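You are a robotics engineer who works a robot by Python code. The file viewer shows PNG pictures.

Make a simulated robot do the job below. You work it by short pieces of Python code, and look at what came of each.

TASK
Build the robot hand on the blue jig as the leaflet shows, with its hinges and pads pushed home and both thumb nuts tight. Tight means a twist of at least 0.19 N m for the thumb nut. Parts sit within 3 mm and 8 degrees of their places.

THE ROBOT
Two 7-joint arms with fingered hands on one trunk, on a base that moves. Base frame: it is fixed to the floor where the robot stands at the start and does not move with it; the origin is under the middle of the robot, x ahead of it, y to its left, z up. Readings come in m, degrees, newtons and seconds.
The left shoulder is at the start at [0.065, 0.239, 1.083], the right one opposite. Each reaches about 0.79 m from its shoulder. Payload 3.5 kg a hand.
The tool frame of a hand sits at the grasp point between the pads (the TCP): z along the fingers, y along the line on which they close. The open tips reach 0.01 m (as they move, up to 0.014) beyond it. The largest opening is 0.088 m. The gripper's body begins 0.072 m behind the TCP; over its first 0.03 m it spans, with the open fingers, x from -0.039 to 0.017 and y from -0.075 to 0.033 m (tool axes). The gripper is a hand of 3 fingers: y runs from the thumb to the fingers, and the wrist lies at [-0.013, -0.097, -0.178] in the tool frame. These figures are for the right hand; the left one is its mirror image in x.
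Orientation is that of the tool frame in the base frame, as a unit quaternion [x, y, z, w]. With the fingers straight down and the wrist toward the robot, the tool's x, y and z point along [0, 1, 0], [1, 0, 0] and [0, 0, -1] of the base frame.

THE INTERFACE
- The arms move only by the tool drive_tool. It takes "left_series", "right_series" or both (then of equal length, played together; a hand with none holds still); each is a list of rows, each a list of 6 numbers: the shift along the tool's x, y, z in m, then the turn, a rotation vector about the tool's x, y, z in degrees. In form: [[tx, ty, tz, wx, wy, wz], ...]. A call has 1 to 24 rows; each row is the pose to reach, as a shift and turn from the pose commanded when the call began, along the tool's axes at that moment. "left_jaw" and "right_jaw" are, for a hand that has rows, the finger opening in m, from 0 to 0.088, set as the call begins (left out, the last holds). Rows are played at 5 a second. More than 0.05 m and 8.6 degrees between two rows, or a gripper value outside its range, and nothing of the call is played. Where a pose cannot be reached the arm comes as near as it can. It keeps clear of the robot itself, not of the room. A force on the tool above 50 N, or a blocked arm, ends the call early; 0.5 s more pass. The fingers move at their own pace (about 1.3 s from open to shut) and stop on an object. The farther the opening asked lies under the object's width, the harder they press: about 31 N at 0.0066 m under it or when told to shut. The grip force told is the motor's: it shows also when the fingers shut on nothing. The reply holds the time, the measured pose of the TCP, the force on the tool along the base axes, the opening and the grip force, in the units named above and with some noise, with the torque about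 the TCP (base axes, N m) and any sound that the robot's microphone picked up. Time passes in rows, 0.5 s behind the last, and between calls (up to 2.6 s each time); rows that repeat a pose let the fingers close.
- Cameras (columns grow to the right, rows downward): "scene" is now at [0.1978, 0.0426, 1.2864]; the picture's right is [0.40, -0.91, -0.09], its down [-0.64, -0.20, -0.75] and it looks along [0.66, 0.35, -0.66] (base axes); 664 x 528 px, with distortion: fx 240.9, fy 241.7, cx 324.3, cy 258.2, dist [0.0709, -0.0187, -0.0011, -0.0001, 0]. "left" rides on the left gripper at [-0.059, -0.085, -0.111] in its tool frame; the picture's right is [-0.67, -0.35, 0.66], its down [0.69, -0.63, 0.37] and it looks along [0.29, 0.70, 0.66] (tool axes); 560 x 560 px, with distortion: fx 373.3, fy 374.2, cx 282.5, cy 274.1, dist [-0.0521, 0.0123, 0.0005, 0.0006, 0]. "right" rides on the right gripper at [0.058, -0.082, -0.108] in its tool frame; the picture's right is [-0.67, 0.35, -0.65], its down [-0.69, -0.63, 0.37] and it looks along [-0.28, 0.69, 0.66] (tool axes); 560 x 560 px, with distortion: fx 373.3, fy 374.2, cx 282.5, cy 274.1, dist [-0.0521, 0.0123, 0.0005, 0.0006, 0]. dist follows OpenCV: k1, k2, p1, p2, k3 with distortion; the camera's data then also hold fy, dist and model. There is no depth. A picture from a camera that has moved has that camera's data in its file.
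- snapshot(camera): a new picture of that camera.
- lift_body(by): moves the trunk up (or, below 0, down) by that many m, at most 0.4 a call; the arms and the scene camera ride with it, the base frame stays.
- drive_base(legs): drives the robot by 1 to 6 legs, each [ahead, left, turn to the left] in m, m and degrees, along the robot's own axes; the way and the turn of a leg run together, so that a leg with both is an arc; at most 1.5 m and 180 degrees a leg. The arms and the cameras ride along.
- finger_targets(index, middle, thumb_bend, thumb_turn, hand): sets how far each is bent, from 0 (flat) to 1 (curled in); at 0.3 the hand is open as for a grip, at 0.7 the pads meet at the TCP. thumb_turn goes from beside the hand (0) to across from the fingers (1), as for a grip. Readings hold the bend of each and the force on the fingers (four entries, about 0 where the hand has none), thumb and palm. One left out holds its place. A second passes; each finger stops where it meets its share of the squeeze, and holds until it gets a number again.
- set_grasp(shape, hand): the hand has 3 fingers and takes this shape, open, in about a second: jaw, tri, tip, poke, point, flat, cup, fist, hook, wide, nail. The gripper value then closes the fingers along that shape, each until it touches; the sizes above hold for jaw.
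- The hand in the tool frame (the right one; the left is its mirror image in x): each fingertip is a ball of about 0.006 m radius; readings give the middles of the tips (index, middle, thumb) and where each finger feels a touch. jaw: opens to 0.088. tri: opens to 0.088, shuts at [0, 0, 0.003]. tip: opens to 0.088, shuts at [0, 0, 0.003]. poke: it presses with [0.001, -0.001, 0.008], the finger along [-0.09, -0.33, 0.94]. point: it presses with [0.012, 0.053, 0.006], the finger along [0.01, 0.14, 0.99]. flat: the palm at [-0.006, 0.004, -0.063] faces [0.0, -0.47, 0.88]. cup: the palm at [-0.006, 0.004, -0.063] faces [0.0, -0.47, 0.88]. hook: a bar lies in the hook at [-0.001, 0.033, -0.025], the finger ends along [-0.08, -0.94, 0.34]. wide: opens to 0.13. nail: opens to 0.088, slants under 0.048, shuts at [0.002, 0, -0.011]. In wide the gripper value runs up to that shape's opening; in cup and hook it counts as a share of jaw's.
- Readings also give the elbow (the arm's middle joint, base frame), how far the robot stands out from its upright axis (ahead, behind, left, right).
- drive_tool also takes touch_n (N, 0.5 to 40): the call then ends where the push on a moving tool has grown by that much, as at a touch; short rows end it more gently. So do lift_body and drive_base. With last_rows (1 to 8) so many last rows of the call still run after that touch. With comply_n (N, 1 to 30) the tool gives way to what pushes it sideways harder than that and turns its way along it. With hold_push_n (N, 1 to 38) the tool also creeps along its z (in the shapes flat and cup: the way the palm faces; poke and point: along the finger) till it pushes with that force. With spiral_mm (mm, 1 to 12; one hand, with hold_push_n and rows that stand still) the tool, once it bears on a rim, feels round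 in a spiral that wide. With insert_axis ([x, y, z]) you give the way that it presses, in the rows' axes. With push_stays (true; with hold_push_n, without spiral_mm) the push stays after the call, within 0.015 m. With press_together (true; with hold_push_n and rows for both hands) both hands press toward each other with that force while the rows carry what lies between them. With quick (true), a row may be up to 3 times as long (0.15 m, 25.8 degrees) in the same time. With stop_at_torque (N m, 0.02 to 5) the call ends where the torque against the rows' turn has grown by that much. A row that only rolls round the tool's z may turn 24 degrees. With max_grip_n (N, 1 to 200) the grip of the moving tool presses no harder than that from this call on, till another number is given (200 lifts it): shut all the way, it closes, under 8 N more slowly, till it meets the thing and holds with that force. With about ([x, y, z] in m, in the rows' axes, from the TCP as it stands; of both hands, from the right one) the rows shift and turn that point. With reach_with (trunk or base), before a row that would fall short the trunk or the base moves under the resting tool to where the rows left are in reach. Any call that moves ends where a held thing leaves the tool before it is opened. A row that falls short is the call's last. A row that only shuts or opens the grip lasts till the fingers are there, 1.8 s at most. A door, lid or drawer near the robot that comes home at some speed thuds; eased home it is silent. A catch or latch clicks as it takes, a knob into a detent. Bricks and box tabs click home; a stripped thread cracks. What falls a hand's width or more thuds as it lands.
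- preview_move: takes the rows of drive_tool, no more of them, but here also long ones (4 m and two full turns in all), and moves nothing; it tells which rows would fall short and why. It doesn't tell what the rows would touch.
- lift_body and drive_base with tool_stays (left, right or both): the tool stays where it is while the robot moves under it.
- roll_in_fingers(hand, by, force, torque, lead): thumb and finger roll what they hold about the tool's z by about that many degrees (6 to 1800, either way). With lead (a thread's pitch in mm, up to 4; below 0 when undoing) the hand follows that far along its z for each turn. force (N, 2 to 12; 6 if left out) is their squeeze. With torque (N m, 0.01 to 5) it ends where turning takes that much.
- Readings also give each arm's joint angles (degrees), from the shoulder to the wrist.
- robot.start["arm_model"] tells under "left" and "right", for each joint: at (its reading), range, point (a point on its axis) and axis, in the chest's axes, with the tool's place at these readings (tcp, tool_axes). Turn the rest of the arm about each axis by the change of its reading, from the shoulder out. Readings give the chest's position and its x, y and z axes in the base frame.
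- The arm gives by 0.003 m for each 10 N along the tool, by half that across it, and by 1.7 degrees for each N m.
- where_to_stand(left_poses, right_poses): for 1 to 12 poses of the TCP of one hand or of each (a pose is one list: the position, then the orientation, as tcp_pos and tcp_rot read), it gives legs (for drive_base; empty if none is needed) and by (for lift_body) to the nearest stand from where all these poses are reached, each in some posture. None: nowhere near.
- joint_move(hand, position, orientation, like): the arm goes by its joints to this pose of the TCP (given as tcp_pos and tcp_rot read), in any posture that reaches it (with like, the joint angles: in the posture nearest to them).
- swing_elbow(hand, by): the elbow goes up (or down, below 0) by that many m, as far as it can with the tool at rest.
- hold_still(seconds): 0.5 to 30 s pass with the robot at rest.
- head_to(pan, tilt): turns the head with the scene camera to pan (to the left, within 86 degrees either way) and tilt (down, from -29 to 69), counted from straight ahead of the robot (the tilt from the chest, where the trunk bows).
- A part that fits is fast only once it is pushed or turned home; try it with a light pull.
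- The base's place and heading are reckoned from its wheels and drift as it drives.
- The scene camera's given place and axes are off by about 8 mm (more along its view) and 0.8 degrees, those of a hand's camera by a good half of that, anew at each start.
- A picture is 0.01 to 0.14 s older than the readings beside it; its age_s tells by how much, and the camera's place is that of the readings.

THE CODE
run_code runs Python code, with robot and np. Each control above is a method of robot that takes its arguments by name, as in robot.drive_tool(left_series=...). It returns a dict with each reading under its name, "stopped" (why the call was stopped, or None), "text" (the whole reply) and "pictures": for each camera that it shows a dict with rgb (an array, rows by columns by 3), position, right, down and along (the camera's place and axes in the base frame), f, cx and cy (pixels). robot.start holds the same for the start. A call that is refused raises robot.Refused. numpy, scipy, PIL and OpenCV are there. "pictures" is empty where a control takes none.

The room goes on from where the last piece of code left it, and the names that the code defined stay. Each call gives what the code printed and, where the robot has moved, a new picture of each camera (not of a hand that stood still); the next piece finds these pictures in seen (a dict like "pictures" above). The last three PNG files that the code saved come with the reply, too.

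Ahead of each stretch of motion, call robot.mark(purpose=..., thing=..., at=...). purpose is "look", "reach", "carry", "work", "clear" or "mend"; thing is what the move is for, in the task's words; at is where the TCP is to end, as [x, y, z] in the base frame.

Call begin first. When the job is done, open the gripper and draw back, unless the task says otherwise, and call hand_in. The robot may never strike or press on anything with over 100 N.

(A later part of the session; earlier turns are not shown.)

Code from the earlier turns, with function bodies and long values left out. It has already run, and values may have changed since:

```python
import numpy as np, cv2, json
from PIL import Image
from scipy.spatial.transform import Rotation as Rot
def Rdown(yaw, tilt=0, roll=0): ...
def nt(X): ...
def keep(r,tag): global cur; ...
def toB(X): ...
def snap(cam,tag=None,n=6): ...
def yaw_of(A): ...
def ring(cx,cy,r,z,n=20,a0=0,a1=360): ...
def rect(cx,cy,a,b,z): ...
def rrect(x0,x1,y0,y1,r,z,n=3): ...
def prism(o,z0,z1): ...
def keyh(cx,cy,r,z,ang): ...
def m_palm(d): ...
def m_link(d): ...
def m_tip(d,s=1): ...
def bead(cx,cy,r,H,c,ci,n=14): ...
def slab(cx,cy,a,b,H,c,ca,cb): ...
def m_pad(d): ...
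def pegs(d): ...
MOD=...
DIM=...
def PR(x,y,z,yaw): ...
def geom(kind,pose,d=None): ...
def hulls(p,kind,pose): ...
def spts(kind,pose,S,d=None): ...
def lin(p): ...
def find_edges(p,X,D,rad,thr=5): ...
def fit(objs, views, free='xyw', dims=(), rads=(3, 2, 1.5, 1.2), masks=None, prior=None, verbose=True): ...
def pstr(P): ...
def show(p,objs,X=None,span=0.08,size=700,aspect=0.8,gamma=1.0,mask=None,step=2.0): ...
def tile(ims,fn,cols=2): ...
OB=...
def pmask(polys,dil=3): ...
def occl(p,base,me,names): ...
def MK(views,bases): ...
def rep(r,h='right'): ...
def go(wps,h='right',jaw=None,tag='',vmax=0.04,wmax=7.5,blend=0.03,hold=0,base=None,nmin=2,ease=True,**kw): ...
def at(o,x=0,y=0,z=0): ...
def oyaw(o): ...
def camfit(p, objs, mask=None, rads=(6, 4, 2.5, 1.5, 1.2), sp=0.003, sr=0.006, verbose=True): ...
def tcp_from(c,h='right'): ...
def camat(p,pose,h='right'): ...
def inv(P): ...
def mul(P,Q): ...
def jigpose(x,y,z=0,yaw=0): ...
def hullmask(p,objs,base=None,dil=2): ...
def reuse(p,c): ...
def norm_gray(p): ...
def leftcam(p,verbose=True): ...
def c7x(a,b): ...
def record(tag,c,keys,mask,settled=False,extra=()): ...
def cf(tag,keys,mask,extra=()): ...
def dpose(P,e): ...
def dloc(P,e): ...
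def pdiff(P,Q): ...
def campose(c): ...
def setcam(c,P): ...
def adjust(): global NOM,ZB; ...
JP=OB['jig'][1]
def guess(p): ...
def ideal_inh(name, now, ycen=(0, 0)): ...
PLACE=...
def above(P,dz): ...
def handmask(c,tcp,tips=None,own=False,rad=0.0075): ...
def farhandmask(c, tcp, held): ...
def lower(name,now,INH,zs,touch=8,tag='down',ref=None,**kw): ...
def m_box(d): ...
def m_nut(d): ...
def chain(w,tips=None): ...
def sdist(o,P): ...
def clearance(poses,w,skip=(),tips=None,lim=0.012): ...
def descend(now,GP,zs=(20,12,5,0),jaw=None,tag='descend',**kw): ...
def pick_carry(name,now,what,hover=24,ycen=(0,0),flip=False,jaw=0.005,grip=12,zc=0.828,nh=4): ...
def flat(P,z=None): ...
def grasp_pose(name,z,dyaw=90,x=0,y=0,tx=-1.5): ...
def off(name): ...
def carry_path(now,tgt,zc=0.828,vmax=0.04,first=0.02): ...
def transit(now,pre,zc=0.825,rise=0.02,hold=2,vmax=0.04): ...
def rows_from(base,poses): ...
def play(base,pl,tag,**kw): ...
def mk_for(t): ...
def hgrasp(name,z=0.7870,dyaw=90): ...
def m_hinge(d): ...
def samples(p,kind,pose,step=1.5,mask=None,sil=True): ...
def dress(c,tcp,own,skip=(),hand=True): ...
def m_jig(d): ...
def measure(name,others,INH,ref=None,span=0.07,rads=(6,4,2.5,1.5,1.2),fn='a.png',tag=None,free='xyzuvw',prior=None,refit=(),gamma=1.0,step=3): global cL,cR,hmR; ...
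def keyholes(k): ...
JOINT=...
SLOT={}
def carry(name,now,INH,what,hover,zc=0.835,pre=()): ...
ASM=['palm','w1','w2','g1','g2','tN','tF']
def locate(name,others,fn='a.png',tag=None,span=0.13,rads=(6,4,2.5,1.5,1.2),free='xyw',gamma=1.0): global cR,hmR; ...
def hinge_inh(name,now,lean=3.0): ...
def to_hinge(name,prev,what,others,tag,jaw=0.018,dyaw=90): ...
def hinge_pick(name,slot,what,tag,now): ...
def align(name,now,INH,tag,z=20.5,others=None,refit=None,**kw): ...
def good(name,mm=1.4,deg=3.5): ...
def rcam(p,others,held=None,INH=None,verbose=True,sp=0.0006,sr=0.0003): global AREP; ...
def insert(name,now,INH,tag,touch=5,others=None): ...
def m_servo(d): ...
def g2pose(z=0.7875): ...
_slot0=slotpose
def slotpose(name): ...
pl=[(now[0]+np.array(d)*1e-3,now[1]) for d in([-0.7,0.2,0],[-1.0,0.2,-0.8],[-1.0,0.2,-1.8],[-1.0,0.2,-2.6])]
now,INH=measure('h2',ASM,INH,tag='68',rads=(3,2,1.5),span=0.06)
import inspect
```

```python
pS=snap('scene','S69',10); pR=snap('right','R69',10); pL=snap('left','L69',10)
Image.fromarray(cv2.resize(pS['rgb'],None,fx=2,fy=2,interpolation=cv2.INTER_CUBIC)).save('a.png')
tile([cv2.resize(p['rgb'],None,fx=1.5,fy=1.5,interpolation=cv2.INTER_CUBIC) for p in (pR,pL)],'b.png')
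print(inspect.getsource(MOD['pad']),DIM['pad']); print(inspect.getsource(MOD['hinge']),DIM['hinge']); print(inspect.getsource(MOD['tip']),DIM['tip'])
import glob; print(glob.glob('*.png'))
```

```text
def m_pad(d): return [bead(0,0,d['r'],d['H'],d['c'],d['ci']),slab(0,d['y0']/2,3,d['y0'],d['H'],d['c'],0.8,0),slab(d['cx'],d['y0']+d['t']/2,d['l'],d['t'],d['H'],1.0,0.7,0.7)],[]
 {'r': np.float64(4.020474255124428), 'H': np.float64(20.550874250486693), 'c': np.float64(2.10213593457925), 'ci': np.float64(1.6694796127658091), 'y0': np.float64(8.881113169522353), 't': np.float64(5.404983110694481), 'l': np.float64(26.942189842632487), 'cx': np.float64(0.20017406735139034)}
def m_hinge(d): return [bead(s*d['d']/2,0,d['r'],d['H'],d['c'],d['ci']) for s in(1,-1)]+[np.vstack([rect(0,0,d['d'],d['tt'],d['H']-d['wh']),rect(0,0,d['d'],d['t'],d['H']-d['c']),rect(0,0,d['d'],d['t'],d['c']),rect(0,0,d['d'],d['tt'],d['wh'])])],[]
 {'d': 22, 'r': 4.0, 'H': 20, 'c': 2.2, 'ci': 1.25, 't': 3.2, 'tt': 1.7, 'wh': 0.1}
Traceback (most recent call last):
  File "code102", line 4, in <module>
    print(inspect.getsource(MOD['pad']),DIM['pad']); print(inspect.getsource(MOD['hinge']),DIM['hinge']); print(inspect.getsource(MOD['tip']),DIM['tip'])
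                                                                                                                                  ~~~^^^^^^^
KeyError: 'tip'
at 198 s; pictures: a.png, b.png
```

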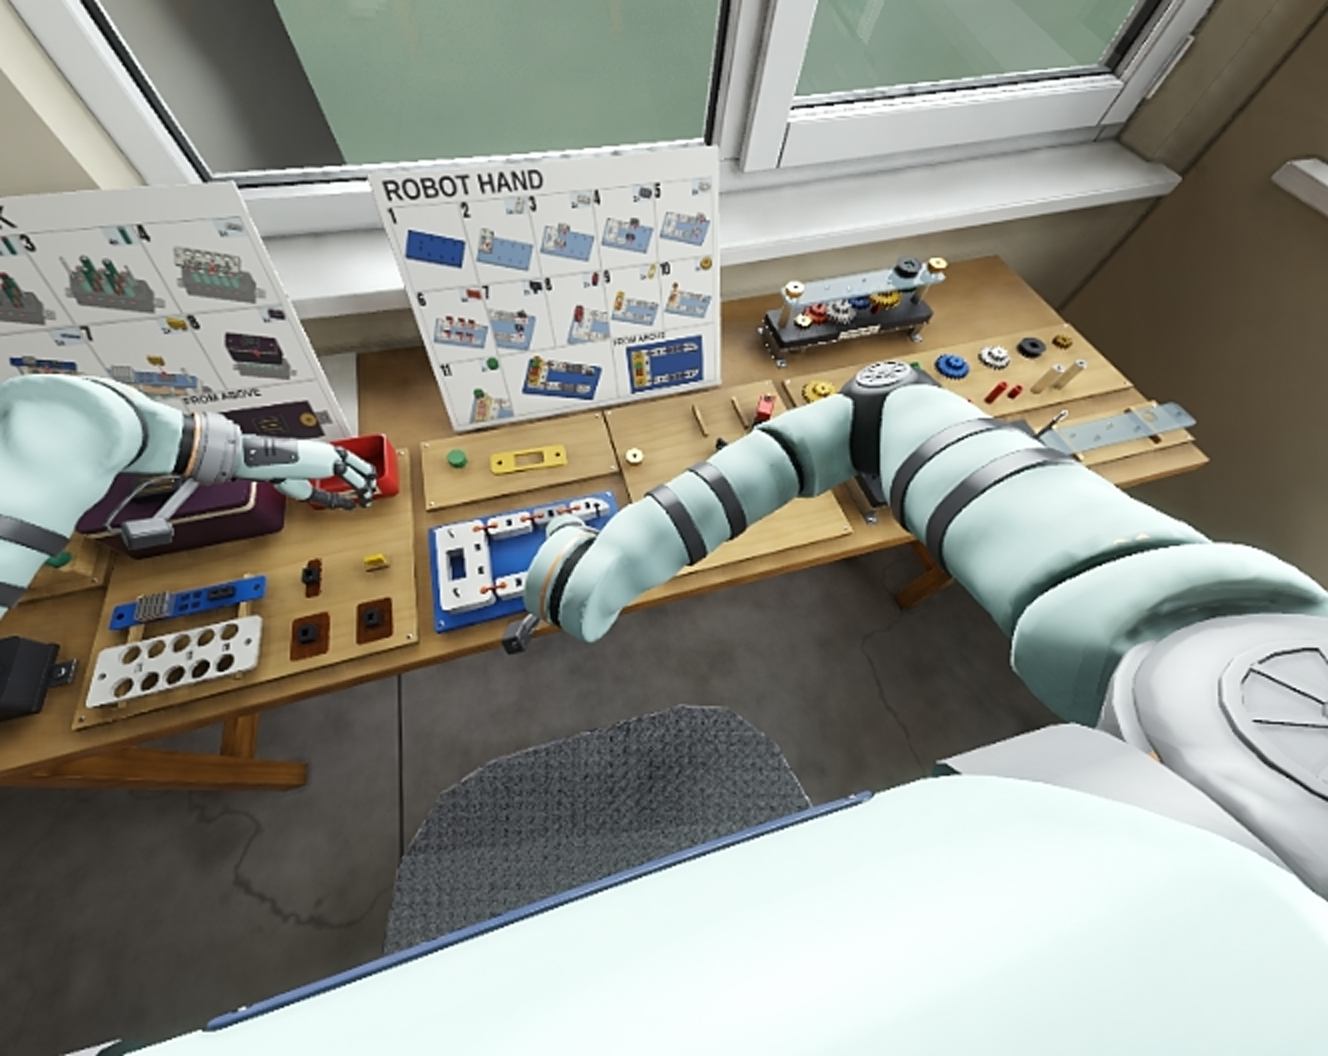

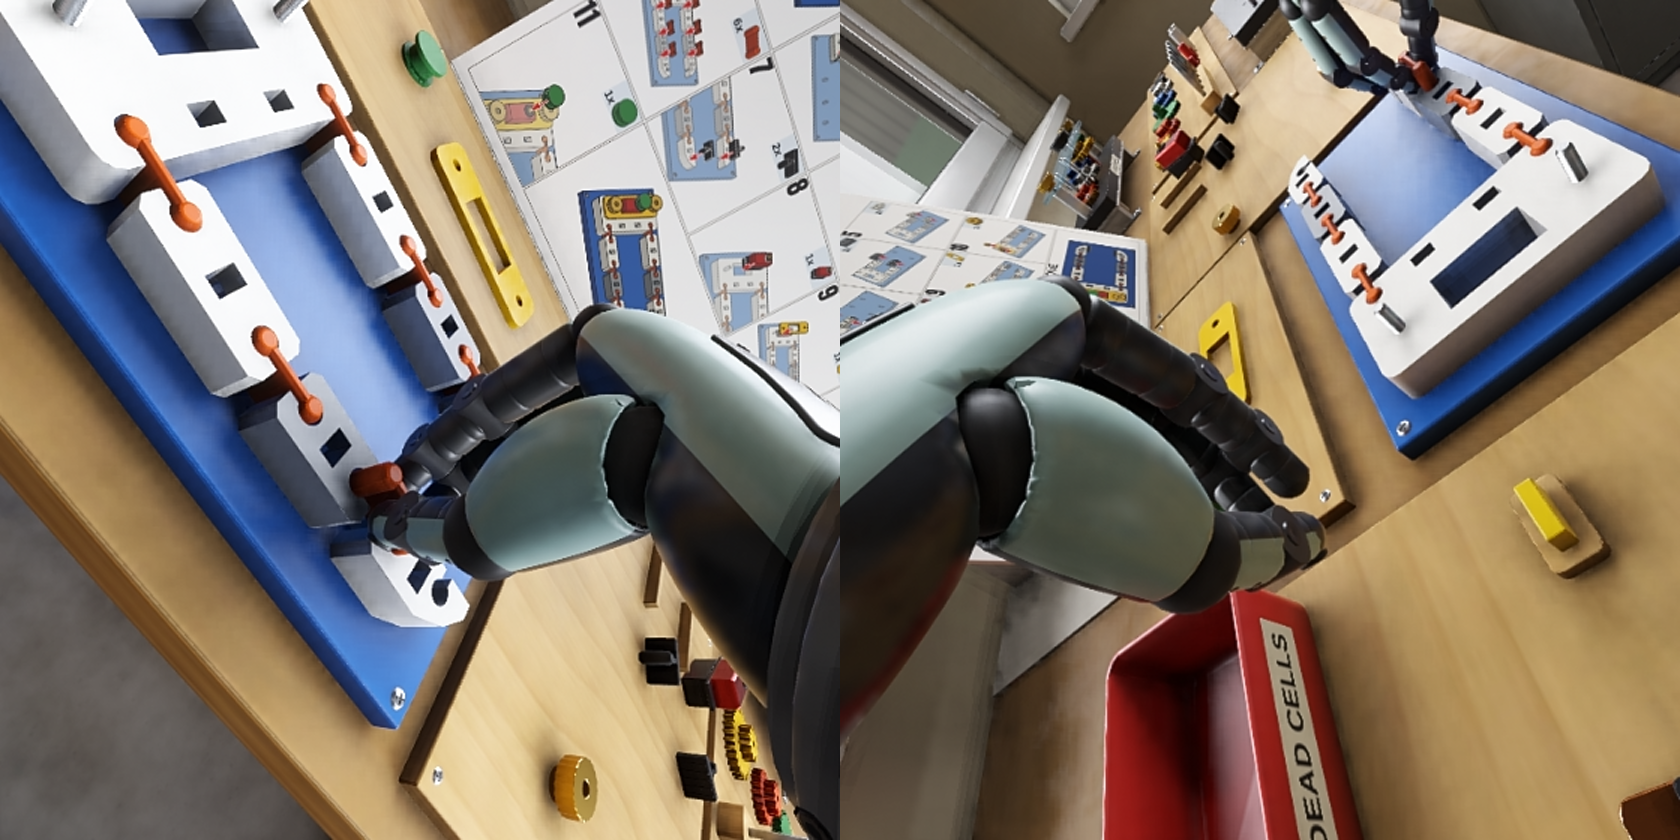

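```python
cR,hmR=rcam(pR,ASM); cL=leftcam(pL); now0=now
cR=dress(cR,now,True,skip=['h1','h2','h3','h4','h5','h6']); cL=dress(cL,now,False,skip=['h1','h2','h3','h4','h5','h6'])
import copy
for k in ['h4','h3','h6','h5','h1']:
    o=[OB[k][0],above(OB[k][1],1.0)]
    c1=dress(cR,now,True,skip=[k]); c2=dress(cL,now,False,skip=[k])
    fit([o],[c1,c2],'xyzw',masks=[hmR,None],rads=(4,3,2,1.5,1.2)); print(k,((o[1][0]-PLACE[k][0])*1000).round(2))
    if k=='h4': im1=show(c1,[o],span=0.05,size=700); im2=show(c2,[o],span=0.05,size=700)
    if k=='h6': im3=show(c1,[o],span=0.05,size=700); im4=show(c2,[o],span=0.05,size=700)
tile([im1,im2,im3,im4],'a.png')
print({k:(v[0]) for k,v in OB.items()})
```

```text
cam vs reported [ 0.6  0.5  0.7 -1.   4.4  4.6]
left cam shift [-0.12  1.36  0.06 -1.39  1.74 -0.75] n 143 med 0.09
hinge [384.06  85.21 771.54] yaw -89.15 lean(x,y) [0. 0.] sd [0.05 0.06 0.05 0.19] [(59, 0.11), (19, 0.19)]
h4 [ 0.42 -0.41  0.06]
hinge [384.1   27.75 771.97] yaw -87.47 lean(x,y) [0. 0.] sd [0.07 0.07 0.08 0.26] [(59, 0.19), (17, 0.29)]
h3 [-0.38  0.46  0.49]
hinge [467.46  86.87 771.58] yaw -89.04 lean(x,y) [0. 0.] sd [0.15 0.07 0.08 0.52] [(42, 0.19), (13, 0.55)]
h6 [-0.04  0.18  0.1 ]
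hinge [468.19  30.57 774.75] yaw -89.57 lean(x,y) [0. 0.] sd [0.13 0.12 0.12 0.56] [(39, 0.57), (21, 0.39)]
h5 [-0.56  2.06  3.26]
hinge [470.14 -21.19 772.97] yaw -96.31 lean(x,y) [0. 0.] sd [0.25 0.23 0.25 1.3 ] [(12, 0.32), (17, 0.65)]
h1 [ 0.96 -1.91  1.48]
{'palm': 'palm', 'w1': 'white', 'w2': 'white', 'g1': 'grey', 'g2': 'grey', 'tN': 'tipN', 'tF': 'tipF', 'jig': 'jig', 'h1': 'hinge', 'h2': 'hinge', 'h3': 'hinge', 'h4': 'hinge', 'h5': 'hinge', 'h6': 'hinge', 'p1': 'pad', 'p2': 'pad', 's1': 'strip', 's2': 'strip', 'n1': 'nut', 'n2': 'nut', 'servo': 'servo'}
at 198 s; pictures: a.png
```

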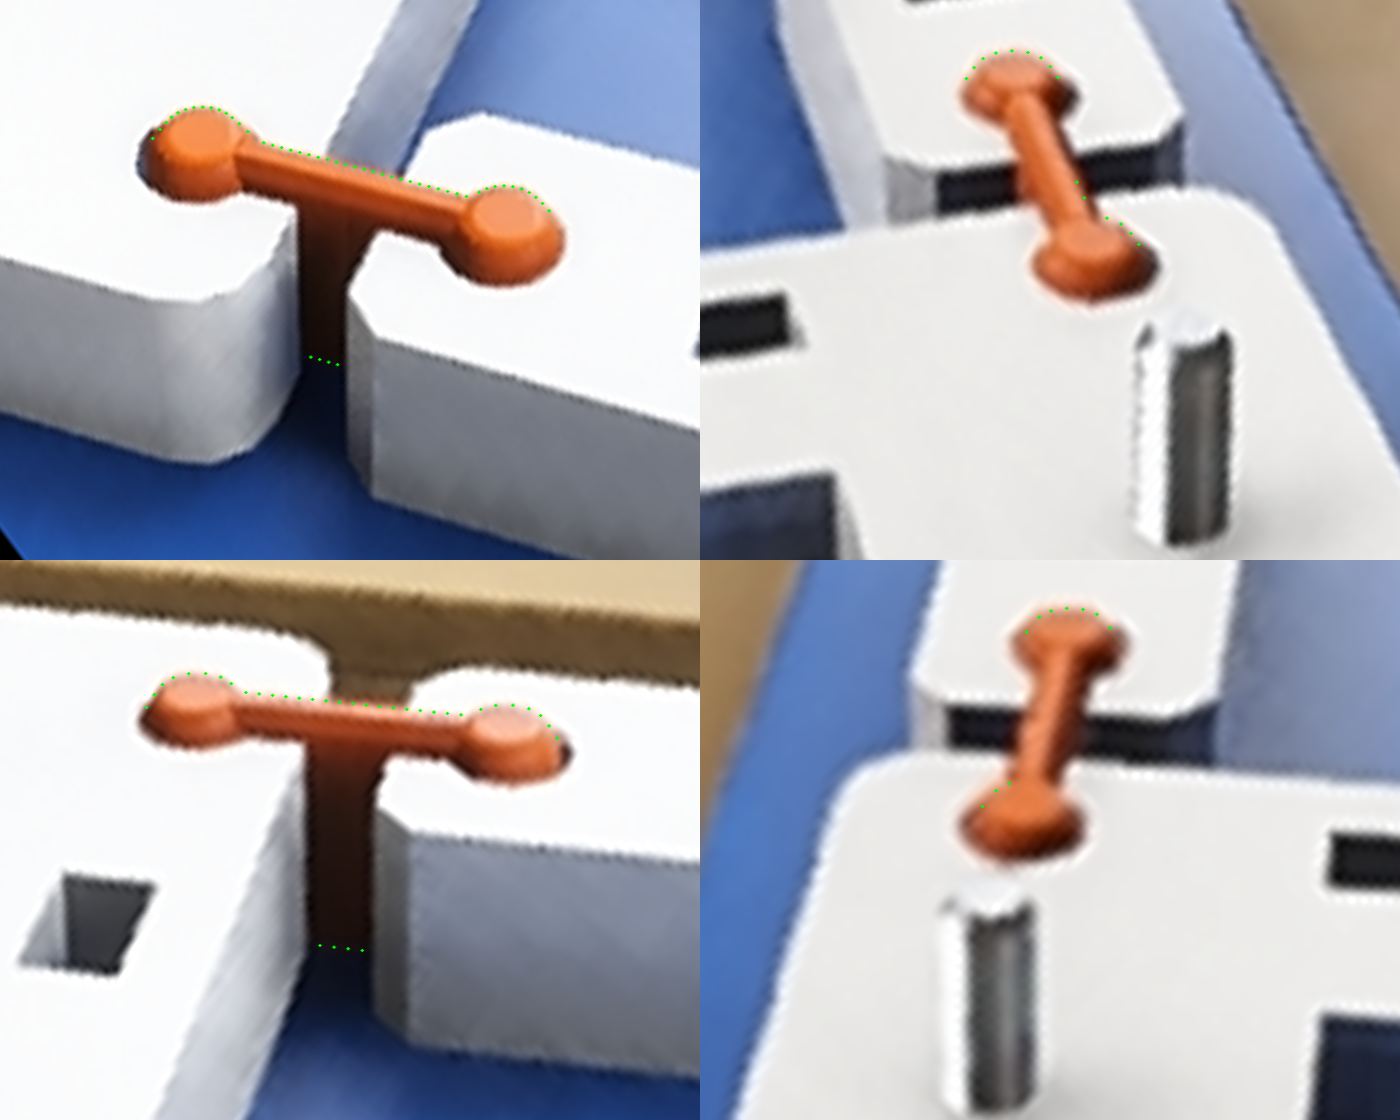

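```python
ims=[]
for k in ['h3','h5','h1']:
    o=[OB[k][0],PLACE[k]]
    c1=dress(cR,now,True,skip=[k]); c2=dress(cL,now,False,skip=[k])
    ims+=[show(c1,[o],span=0.05,size=600),show(c2,[o],span=0.05,size=600)]
tile(ims,'a.png')
```

```text
at 198 s; pictures: a.png
```

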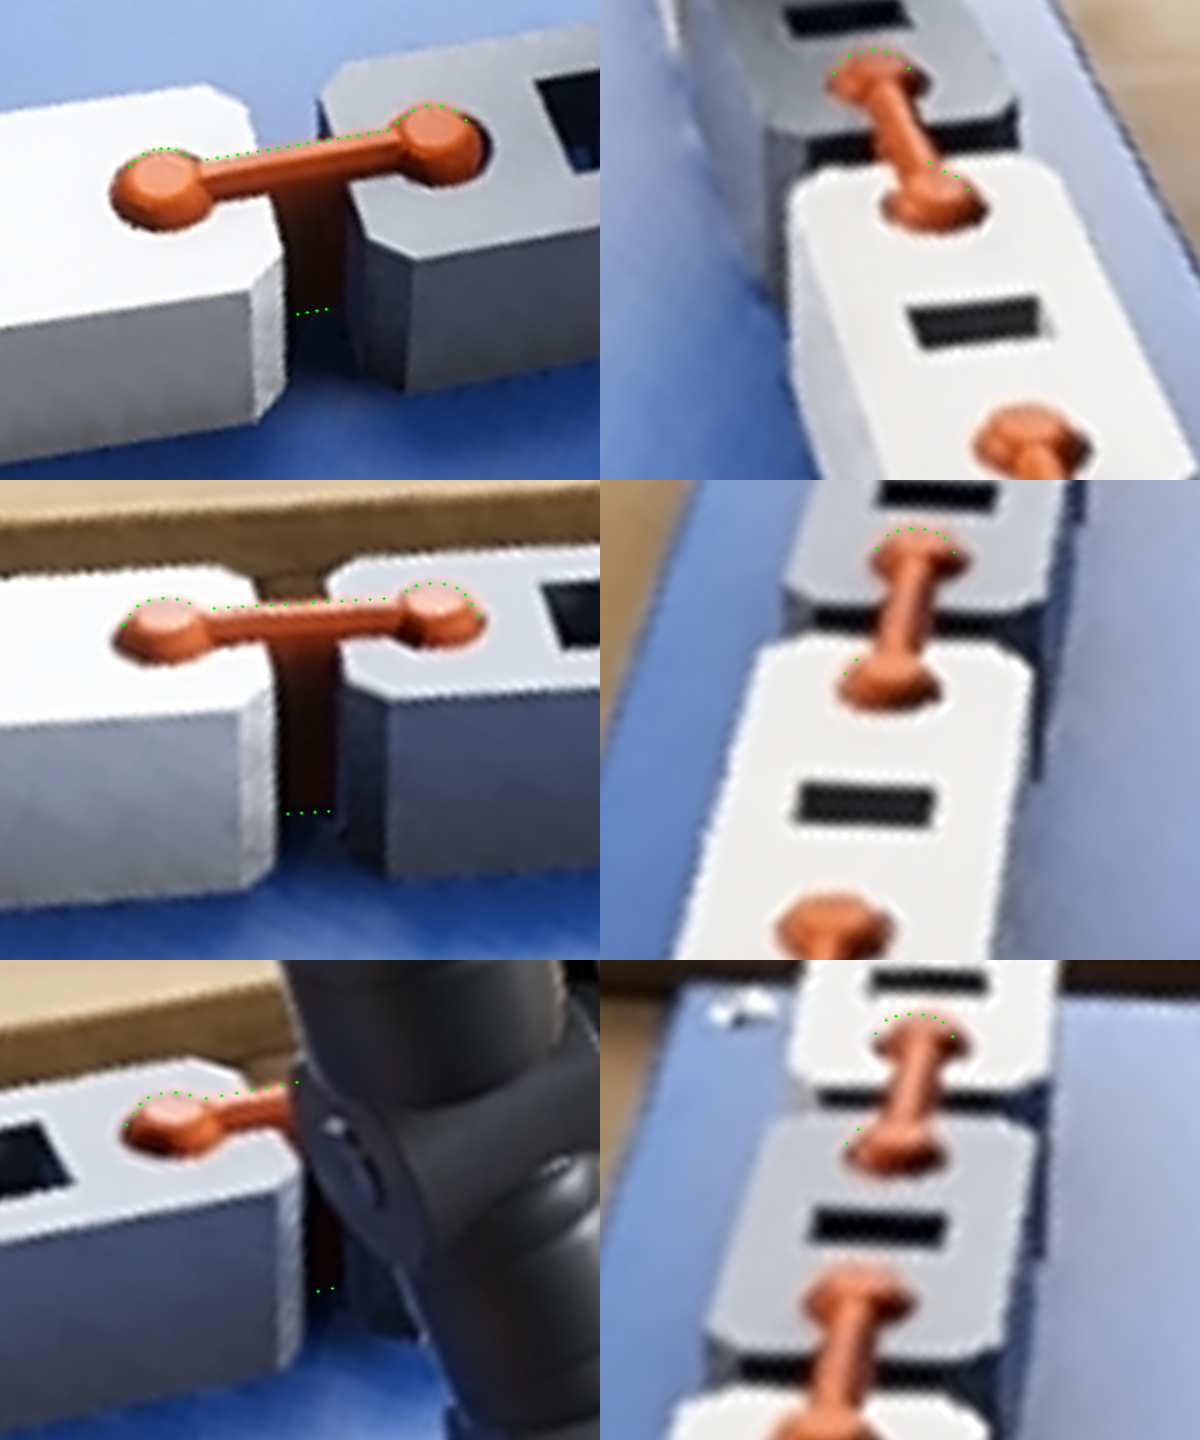

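```python
now=tcp_from(cR); now=(now[0],AREP); print(pstr(now),yaw_of(now[1]),np.degrees(now[1][:2,2]))
for rl in (4,-4): print(rl,np.degrees(Rdown(5,-3,rl)[:2,2]))
AP=Rdown(5,-3,4) if Rdown(5,-3,4)[1,2]<0 else Rdown(5,-3,-4)
FM=np.array([-0.002,0.006,0.003])   # middle between the two finger balls when shut
def presspose(P,h,A=None,top=20.0):
    A=AP if A is None else A
    return (P[0]+[0,0,(top+h+6.2)*1e-3]-A@FM,A)
hv=presspose(PLACE['h2'],15); print(pstr(hv))
pl=[now,now,above(now,5),((now[0]+[0,0,0.011])*0.7+hv[0]*0.3+[0,0,0.0],Rot.from_matrix([now[1],AP]).mean().as_matrix()),hv]
print([ (p[0]*1000).round(1) for p in pl])
for k in ['h2','h3','h4','h6','h5','h1']:
    print(k,robot.preview_move(right_series=rows_from(now,[hv,presspose(PLACE[k],-6)]))['text'][:150])
# pad grasps
for nm,yw in (('p1',-60.3),('p1',119.7),('p2',-28.5),('p2',151.5)):
    g=(np.r_[OB[nm][1][0][:2],0.787],Rdown(yw)); pth=carry_path(hv,above(g,20),zc=0.835)
    print(nm,yw,robot.preview_move(right_series=rows_from(now,pth[-24:]+[]))['text'][:250])
```

```text
[386.38 -20.1  800.86] yaw 98.84 lean(x,y) [  1.7  -10.66] 8.852269686254376 [  1.7045 -10.6597]
4 [-3.3283  3.7208]
-4 [-2.6316 -4.2423]
[379.77 -19.07 815.85] yaw 95.21 lean(x,y) [-2.63 -4.24]
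[array([386.4, -20.1, 800.9]), array([386.4, -20.1, 800.9]), array([386.4, -20.1, 805.9]), array([384.4, -19.8, 813.1]), array([379.8, -19.1, 815.8])]
h2 every row is in reach
right fingertips at the last pose, as now bent (base frame): [[0.434, 0.51, 0.79], [0.437, 0.496, 0.79], [0.424, 0.502, 0.791]]
h3 every row is in reach
right fingertips at the last pose, as now bent (base frame): [[0.422, 0.556, 0.79], [0.425, 0.543, 0.79], [0.412, 0.549, 0.791]]
h4 every row is in reach
right fingertips at the last pose, as now bent (base frame): [[0.408, 0.613, 0.791], [0.411, 0.599, 0.791], [0.398, 0.606, 0.791
h6 every row is in reach
right fingertips at the last pose, as now bent (base frame): [[0.49, 0.633, 0.791], [0.493, 0.619, 0.791], [0.479, 0.625, 0.791]
h5 every row is in reach
right fingertips at the last pose, as now bent (base frame): [[0.504, 0.576, 0.79], [0.507, 0.563, 0.79], [0.494, 0.569, 0.791]]
h1 every row is in reach
right fingertips at the last pose, as now bent (base frame): [[0.515, 0.53, 0.79], [0.518, 0.516, 0.79], [0.505, 0.522, 0.791]]
p1 -60.3 every row is in reach
right fingertips at the last pose, as now bent (base frame): [[0.626, 0.311, 0.802], [0.615, 0.302, 0.801], [0.615, 0.317, 0.802]]
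p1 119.7 every row is in reach
right fingertips at the last pose, as now bent (base frame): [[0.61, 0.313, 0.802], [0.621, 0.322, 0.801], [0.621, 0.307, 0.802]]
p2 -28.5 every row is in reach
right fingertips at the last pose, as now bent (base frame): [[0.635, 0.223, 0.802], [0.63, 0.21, 0.801], [0.622, 0.222, 0.802]]
p2 151.5 every row is in reach
right fingertips at the last pose, as now bent (base frame): [[0.621, 0.217, 0.802], [0.625, 0.23, 0.801], [0.633, 0.217, 0.802]]
at 198 s; pictures: scene
```

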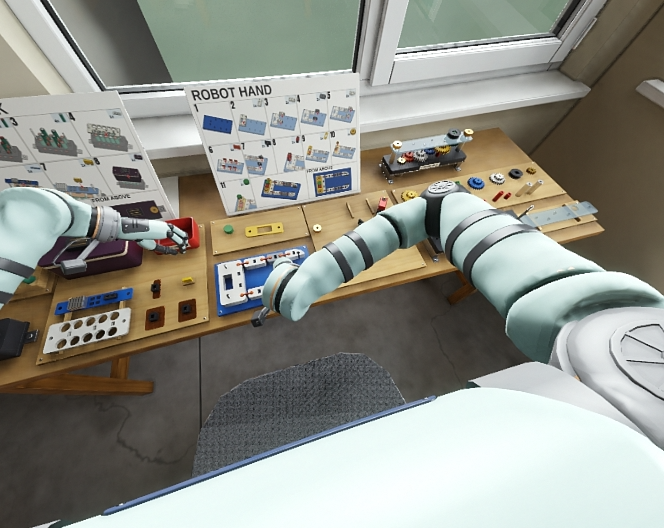

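```python
robot.mark(purpose='clear',thing='sixth hinge',at=list(toB(hv[0])))
pl=[now,now,above(now,5),(now[0]+[-0.0015,0,0.012],Rot.from_matrix([now[1],AP]).mean().as_matrix()),hv]
r=play(now,pl,'release h2',right_jaw=0.016); cmd=hv
OB['h2'][1]=PLACE['h2']
for k in ['h1','h3','h4','h5','h6']: OB[k][1]=PLACE[k]
pR=snap('right','R70',8); pL=snap('left','L70',8)
cR,hmR=rcam(pR,ASM); cL=leftcam(pL); now=tcp_from(cR); print(pstr(now),'| wanted',pstr(hv))
o=OB['h2']; tile([show(dress(cR,now,True,skip=['h2']),[o],span=0.08,size=700),show(dress(cL,now,False,skip=['h2']),[o],span=0.08,size=700)],'a.png')
```

```text
t 200.4 stop: None | tcp [378.1 -22.8 815.5] yaw 4.90 lean [-2.8  -4.11] F [ 0.6 -0.4 -0.3] M [ 0.01 -0.    0.03] w 0.0157 grip 0.1 
   ff [0.1, 0.0, 0.0, 0.0, 0.1, 0.0] tips [[5.1, 13.9, 2.3], [-9.0, 14.1, 3.0], [-0.1, -14.7, 3.2]] q [69.6, 31.7, -84.2, 122.2, 68.0, -118.0, 138.4]
   extra {"right joints allow a turn about the tool's z of": [20.0, -330.0]}
cam vs reported [ 0.6  0.1 -0.4 -2.6  5.8  3.1]
left cam shift [-0.16  0.98  0.15 -1.17  1.65 -0.77] n 142 med 0.10
[381.14 -20.19 815.14] yaw 95.35 lean(x,y) [-3.01 -4.33] | wanted [379.77 -19.07 815.85] yaw 95.21 lean(x,y) [-2.63 -4.24]
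at 200 s; pictures: scene, right, a.png
```

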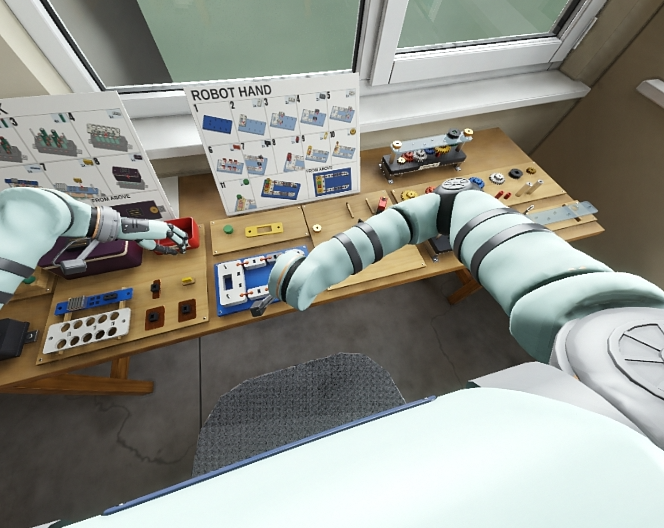

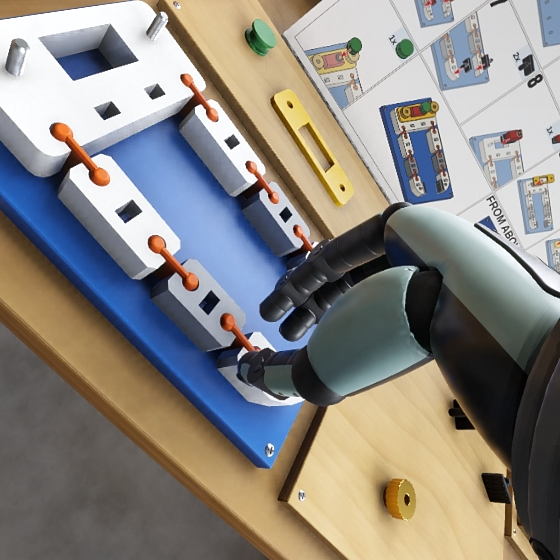

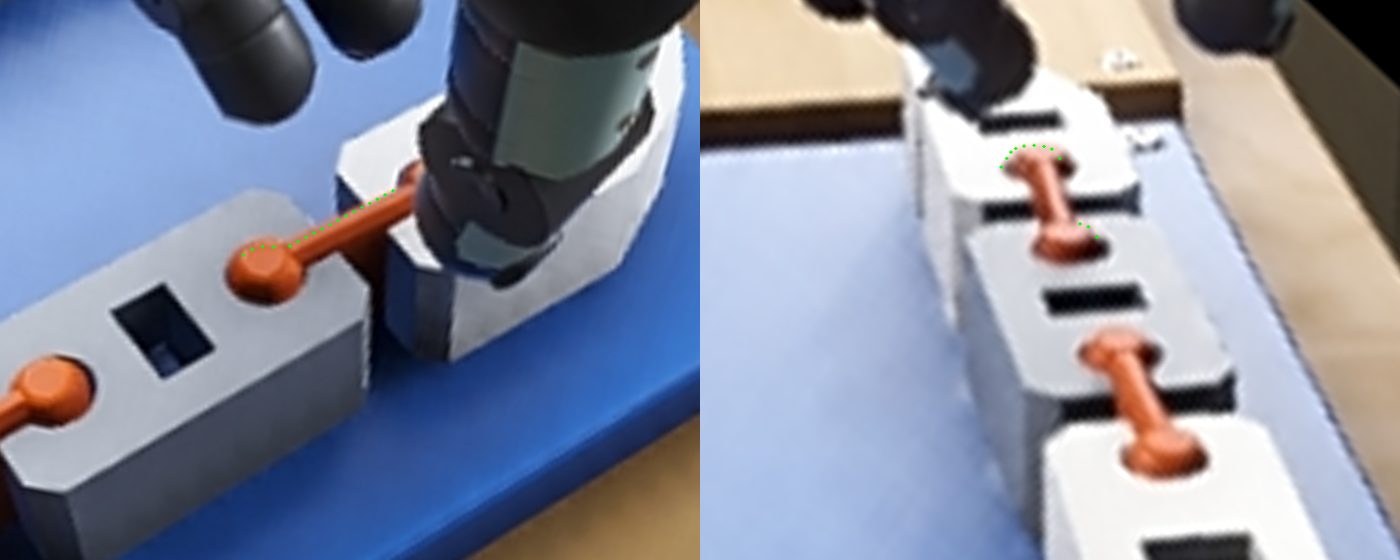

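```python
now=(now[0],AREP)
robot.mark(purpose='work',thing='hinge (push home)',at=list(toB(presspose(PLACE['h2'],0)[0])))
pl=[presspose(PLACE['h2'],h) for h in (11,6,2,-1,-3,-5,-7,-9)]
r=play(now,pl,'press h2',right_jaw=0.0,max_grip_n=20,touch_n=18); print(r['text'][:400]); print(r.get('right_touch'))
pR=snap('right','R71',8); pL=snap('left','L71',8)
cR,hmR=rcam(pR,ASM); cL=leftcam(pL); now=tcp_from(cR); print(pstr(now),'| contact',pstr(presspose(PLACE['h2'],0)))
o=OB['h2']; tile([show(dress(cR,now,True,skip=['h2']),[o],span=0.08,size=700),show(dress(cL,now,False,skip=['h2']),[o],span=0.08,size=700)],'a.png')
```

```text
t 202.3 stop: None | tcp [377.6 -18.9 798.1] yaw 4.82 lean [-2.47 -3.96] F [ 1.3 -1.1 13.8] M [ 0.1 -0.   0. ] w 0.0 grip 20.1 
   ff [0.0, 0.1, 0.1, 0.0, 0.1, 0.1] tips [[4.6, -0.6, 1.5], [-7.9, 2.0, 2.0], [-1.3, 0.8, 0.9]] q [67.7, 30.6, -85.5, 120.1, 64.1, -116.0, 137.3]
   extra {"right joints allow a turn about the tool's z of": [20.0, -80.0]}
time: 202.3
left_tcp_pos: [0.4984, 0.7575, 0.8436]
left_tcp_rot: [0.981, 0.183, 0.012, 0.068]
left_wrist_force: [0.0, -0.3, -0.9]
left_wrist_torque: [0.01, 0.0, 0.0]
left_width: 0.0048
left_grip_force: 0.1
left_shape: jaw
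left_bend: [0.68, 0.68, 0.68, 1.0]
left_finger forces: [0.1, 0.0, 0.1, 0.1, 0.1, 0.0]
left_fingertips: [[-0.0042, 0.0079, 0.0024], [0.0087, 0.0078, 0.0034], [0.0001, -0.0094, 0.0
None
cam vs reported [ 0.8  0.   0.1 -0.3  5.3  5.2]
left cam shift [-0.74  0.88  0.17 -1.13  1.23 -0.85] n 141 med 0.12
[379.66 -18.12 798.49] yaw 95.44 lean(x,y) [-2.75 -4.19] | contact [379.77 -19.07 800.85] yaw 95.21 lean(x,y) [-2.63 -4.24]
at 202 s; pictures: scene, right, a.png
```

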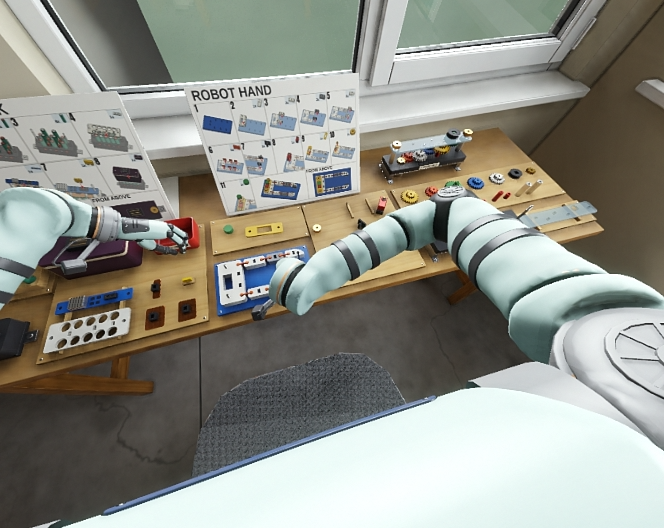

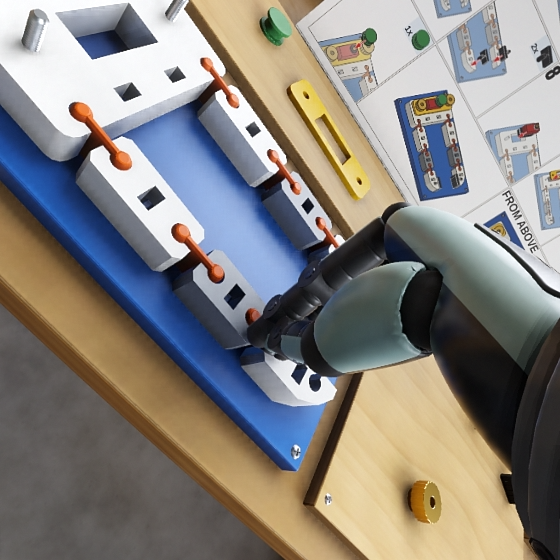

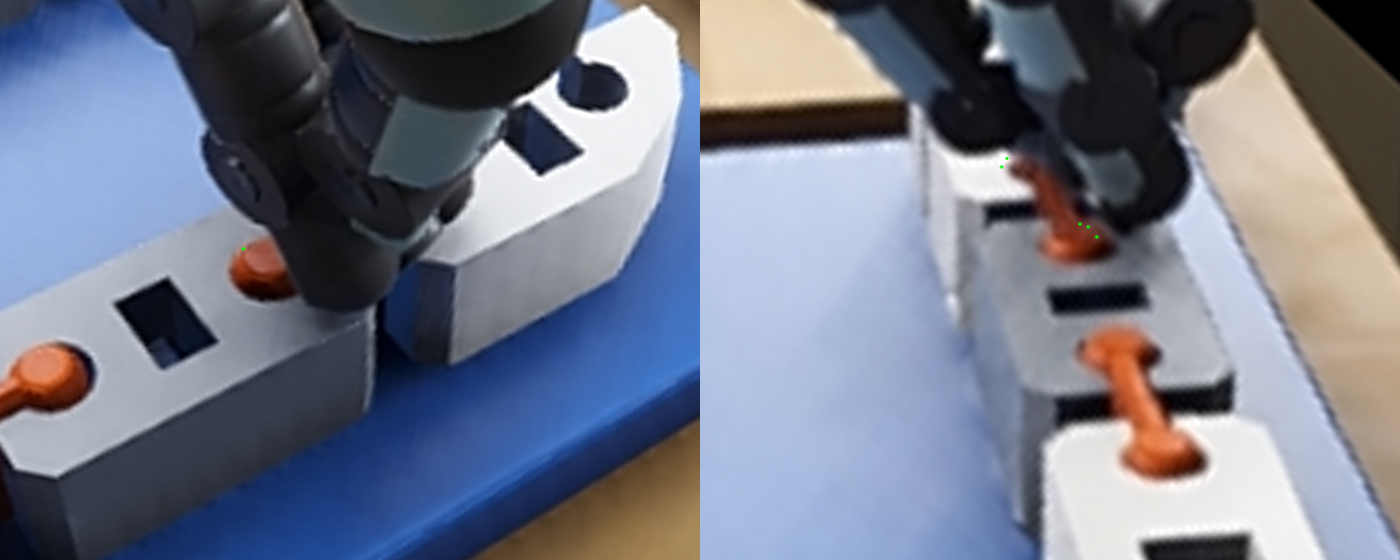

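```python
cmd=(np.r_[now[0][:2],pl[-1][0][2]],AP)
FM=np.array([-0.0016,0.0007,0.003])
tg=presspose(PLACE['h2'],0); print(pstr(tg))
robot.mark(purpose='work',thing='hinge (push home)',at=list(toB(tg[0])))
pl=[(np.r_[cmd[0][:2],tg[0][2]+0.001],AP),((cmd[0]+tg[0])/2*[1,1,0]+[0,0,tg[0][2]+0.005],AP)]+[presspose(PLACE['h2'],h) for h in (4,0,-4,-8,-11)]
r=play(cmd,pl,'press h2'); cmd=pl[-1]
def presslook(name,tag):
    global cR,cL,hmR,now
    pR=snap('right','R'+tag,6); pL=snap('left','L'+tag,6)
    cR,hmR=rcam(pR,ASM); cL=leftcam(pL,False); now=tcp_from(cR)
    tips=np.array(cur['right_fingertips'])@now[1].T+now[0]; P=PLACE[name]
    print('tcp',(now[0]*1000).round(1),'tips in part frame',((tips-P[0])@P[1]*1000).round(1).tolist())
    o=OB[name]; return [show(dress(cR,now,True,skip=[name]),[o],span=0.08,size=600),show(dress(cL,now,False,skip=[name]),[o],span=0.08,size=600)]
tile(presslook('h2','72'),'a.png'); print([l for l in r['text'].split('\n') if 'sound' in l or 'hear' in l or 'click' in l])
```

```text
[385.08 -19.01 800.6 ] yaw 95.21 lean(x,y) [-2.63 -4.24]
t 204.3 stop: None | tcp [381.6 -20.6 799. ] yaw 4.98 lean [-2.4  -4.21] F [-2.5  1.3 22.7] M [-0.15 -0.02 -0.01] w 0.0 grip 5.8 
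   ff [0.1, 36.4, 0.1, 0.1, 0.0, 0.0] tips [[5.6, -2.4, 1.2], [-9.1, 1.8, 0.7], [-1.8, 2.6, 0.9]] q [67.6, 30.7, -85.0, 119.1, 63.8, -115.0, 135.6]
   extra {'right_touch': [None, [-0.0064, 0.0015, 0.0046], None], "right joints allow a turn about the tool's z of": [20.0, -70.0]}
cam vs reported [ 0.3  0.2  1.3 -2.8  5.2  3.9]
tcp [384.6 -18.7 798.4] tips in part frame [[-7.4, -3.9, 25.5], [6.9, 1.3, 26.8], [-0.4, 1.6, 26.0]]
[]
at 204 s; pictures: scene, right, a.png
```

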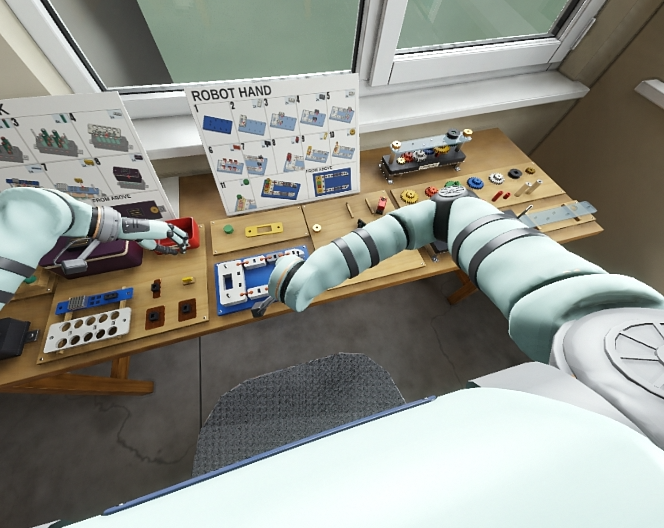

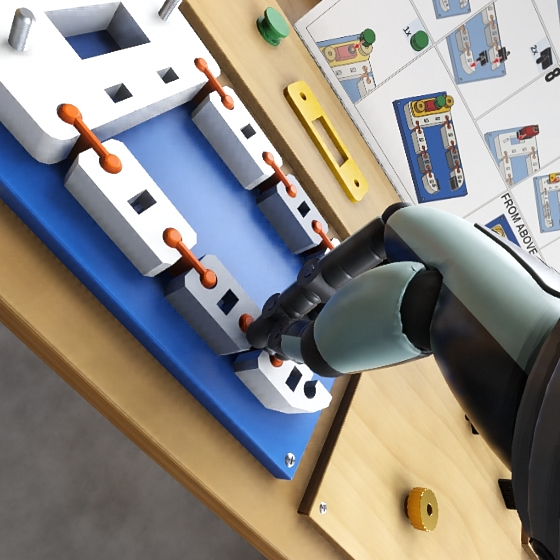

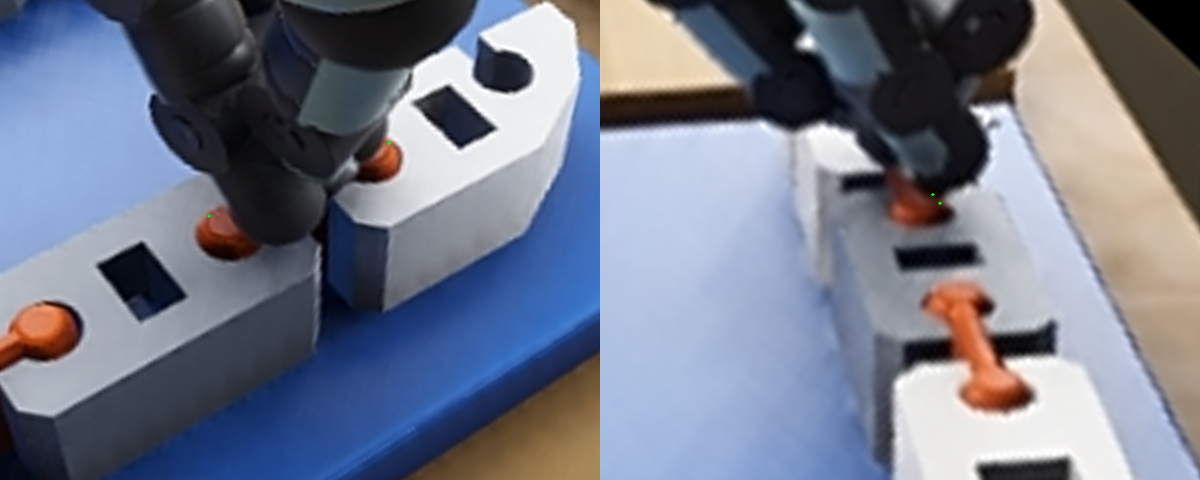

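```python
def press_next(name,cmd,depth=-11,what='hinge (push home)',A=None,P=None,top=20.0):
    A=AP if A is None else A; P=PLACE[name] if P is None else P
    g=lambda h:presspose(P,h,A,top); tg=g(0); z=tg[0][2]
    robot.mark(purpose='work',thing=what,at=list(toB(tg[0])))
    a=(np.r_[cmd[0][:2],z+0.003],cmd[1]); d=np.linalg.norm((tg[0]-cmd[0])[:2]); n=int(np.ceil(d/0.024))
    ss=(1-np.cos(np.linspace(0,np.pi,n+2)[1:-1]))/2
    mid=[(np.r_[(cmd[0]*(1-s)+tg[0]*s)[:2],z+0.009],A) for s in ss]
    pl=[a]+mid+[g(h) for h in (6,1,-4,-8,depth)]
    r=play(cmd,pl,'press '+name); print([l for l in r['text'].split('\n') if any(w in l for w in('sound','hear','click'))]); return pl[-1]
cmd=(np.r_[now[0][:2],cmd[0][2]],AP)
cmd=press_next('h3',cmd); tile(presslook('h3','73'),'a.png')
```

```text
t 206.4 stop: None | tcp [380.8  27.8 798.8] yaw 4.98 lean [-2.31 -4.14] F [-3.7 -1.9 27.9] M [-0.18  0.02  0.02] w 0.0 grip 5.2 
   ff [0.0, 37.4, 0.1, 0.0, 0.0, 0.0] tips [[5.9, -3.0, 2.3], [-9.3, 1.0, 2.7], [-1.8, 2.6, 0.9]] q [69.8, 21.7, -84.5, 111.6, 66.6, -117.4, 137.5]
   extra {'right_touch': [None, [-0.0052, 0.0005, 0.0058], None], "right joints allow a turn about the tool's z of": [20.0, -80.0]}
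[]
cam vs reported [ 0.7  0.9  0.8 -3.2  1.8  2.3]
tcp [383.6  29.8 798.5] tips in part frame [[-8.1, -4.3, 24.4], [6.8, 0.7, 25.0], [-0.9, 1.9, 26.1]]
at 207 s; pictures: scene, right, a.png
```

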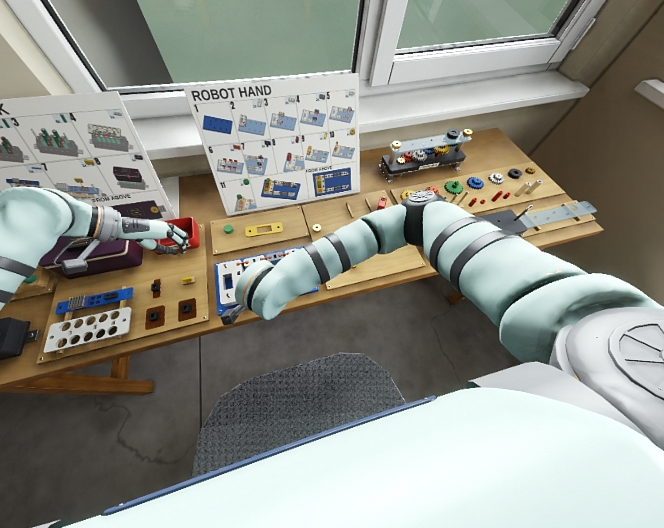

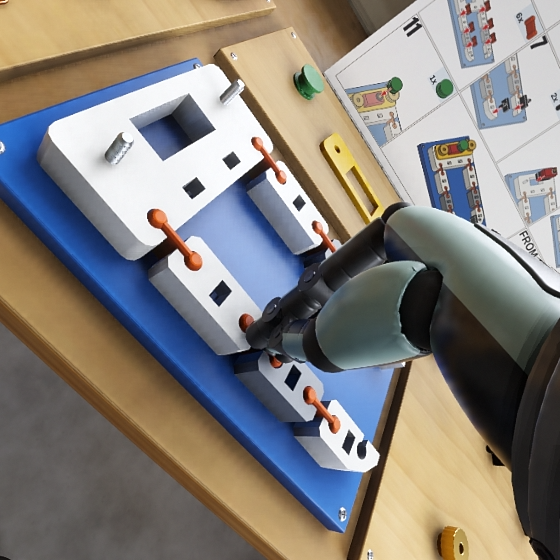

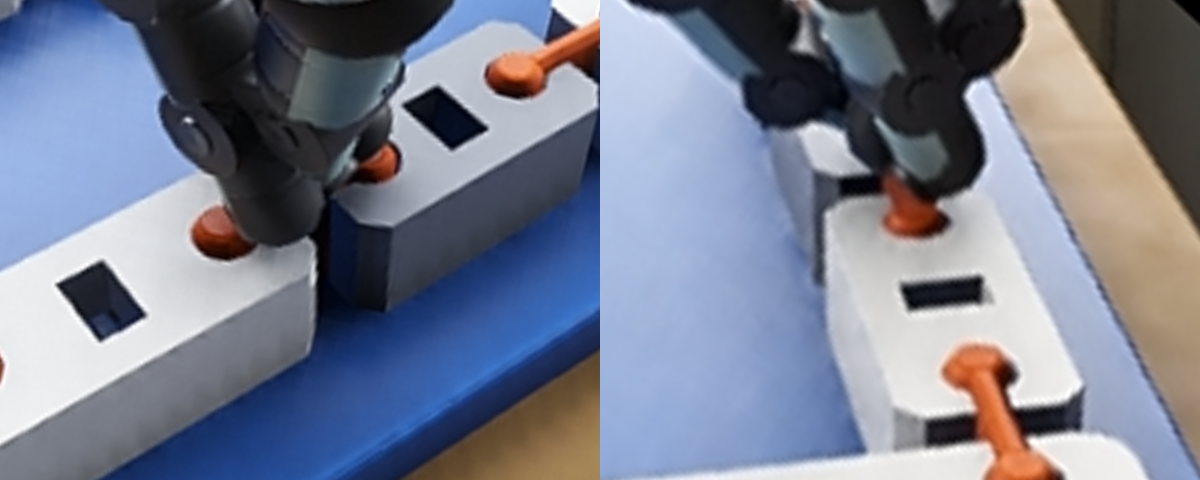

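```python
ims=[]
for nm,tag in (('h4','74'),('h6','75')):
    cmd=(np.r_[now[0][:2],cmd[0][2]],AP)
    cmd=press_next(nm,cmd,depth=-10); ims+=presslook(nm,tag)
    if cur['stopped'] or not 12<cur['right_wrist_force'][2]<36: break
tile(ims,'a.png')
```

```text
t 208.8 stop: None | tcp [380.6  84.3 799.3] yaw 5.06 lean [-2.56 -4.21] F [-0.3 -4.5 24.6] M [-0.2  -0.04 -0.01] w 0.0 grip 5.1 
   ff [0.0, 26.7, 0.0, 0.0, 0.0, 0.1] tips [[5.9, -3.9, 1.4], [-10.2, 1.3, 1.6], [-2.0, 1.5, 2.3]] q [71.5, 11.2, -83.2, 101.1, 68.0, -118.3, 137.2]
   extra {'right_touch': [None, [-0.0063, -0.0012, 0.0057], None], "right joints allow a turn about the tool's z of": [20.0, -200.0]}
[]
cam vs reported [ 0.6 -1.   0.1  1.3  5.5  0.8]
tcp [383.9  87.  799.2] tips in part frame [[-6.9, -4.2, 26.1], [8.7, 2.3, 26.7], [0.6, 1.8, 25.4]]
t 211.3 stop: None | tcp [463.2  86.5 798.8] yaw 4.98 lean [-2.33 -4.3 ] F [-1.7 -2.  19.8] M [-0.13  0.01  0.02] w 0.0 grip 20.1 
   ff [0.0, 0.0, 0.0, 0.0, 0.1, 0.0] tips [[5.5, -2.3, 2.1], [-9.7, 0.1, 1.9], [-2.0, 1.6, 1.6]] q [74.2, 11.8, -79.6, 86.4, 62.7, -102.0, 118.8]
   extra {"right joints allow a turn about the tool's z of": [50.0, -130.0]}
[]
cam vs reported [ 1.4 -0.   1.5 -1.   3.1  1.1]
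tcp [466.   87.9 797.7] tips in part frame [[-6.4, -4.3, 23.8], [8.5, -0.7, 25.0], [0.8, 0.2, 24.6]]
at 211 s; pictures: scene, right, a.png
```

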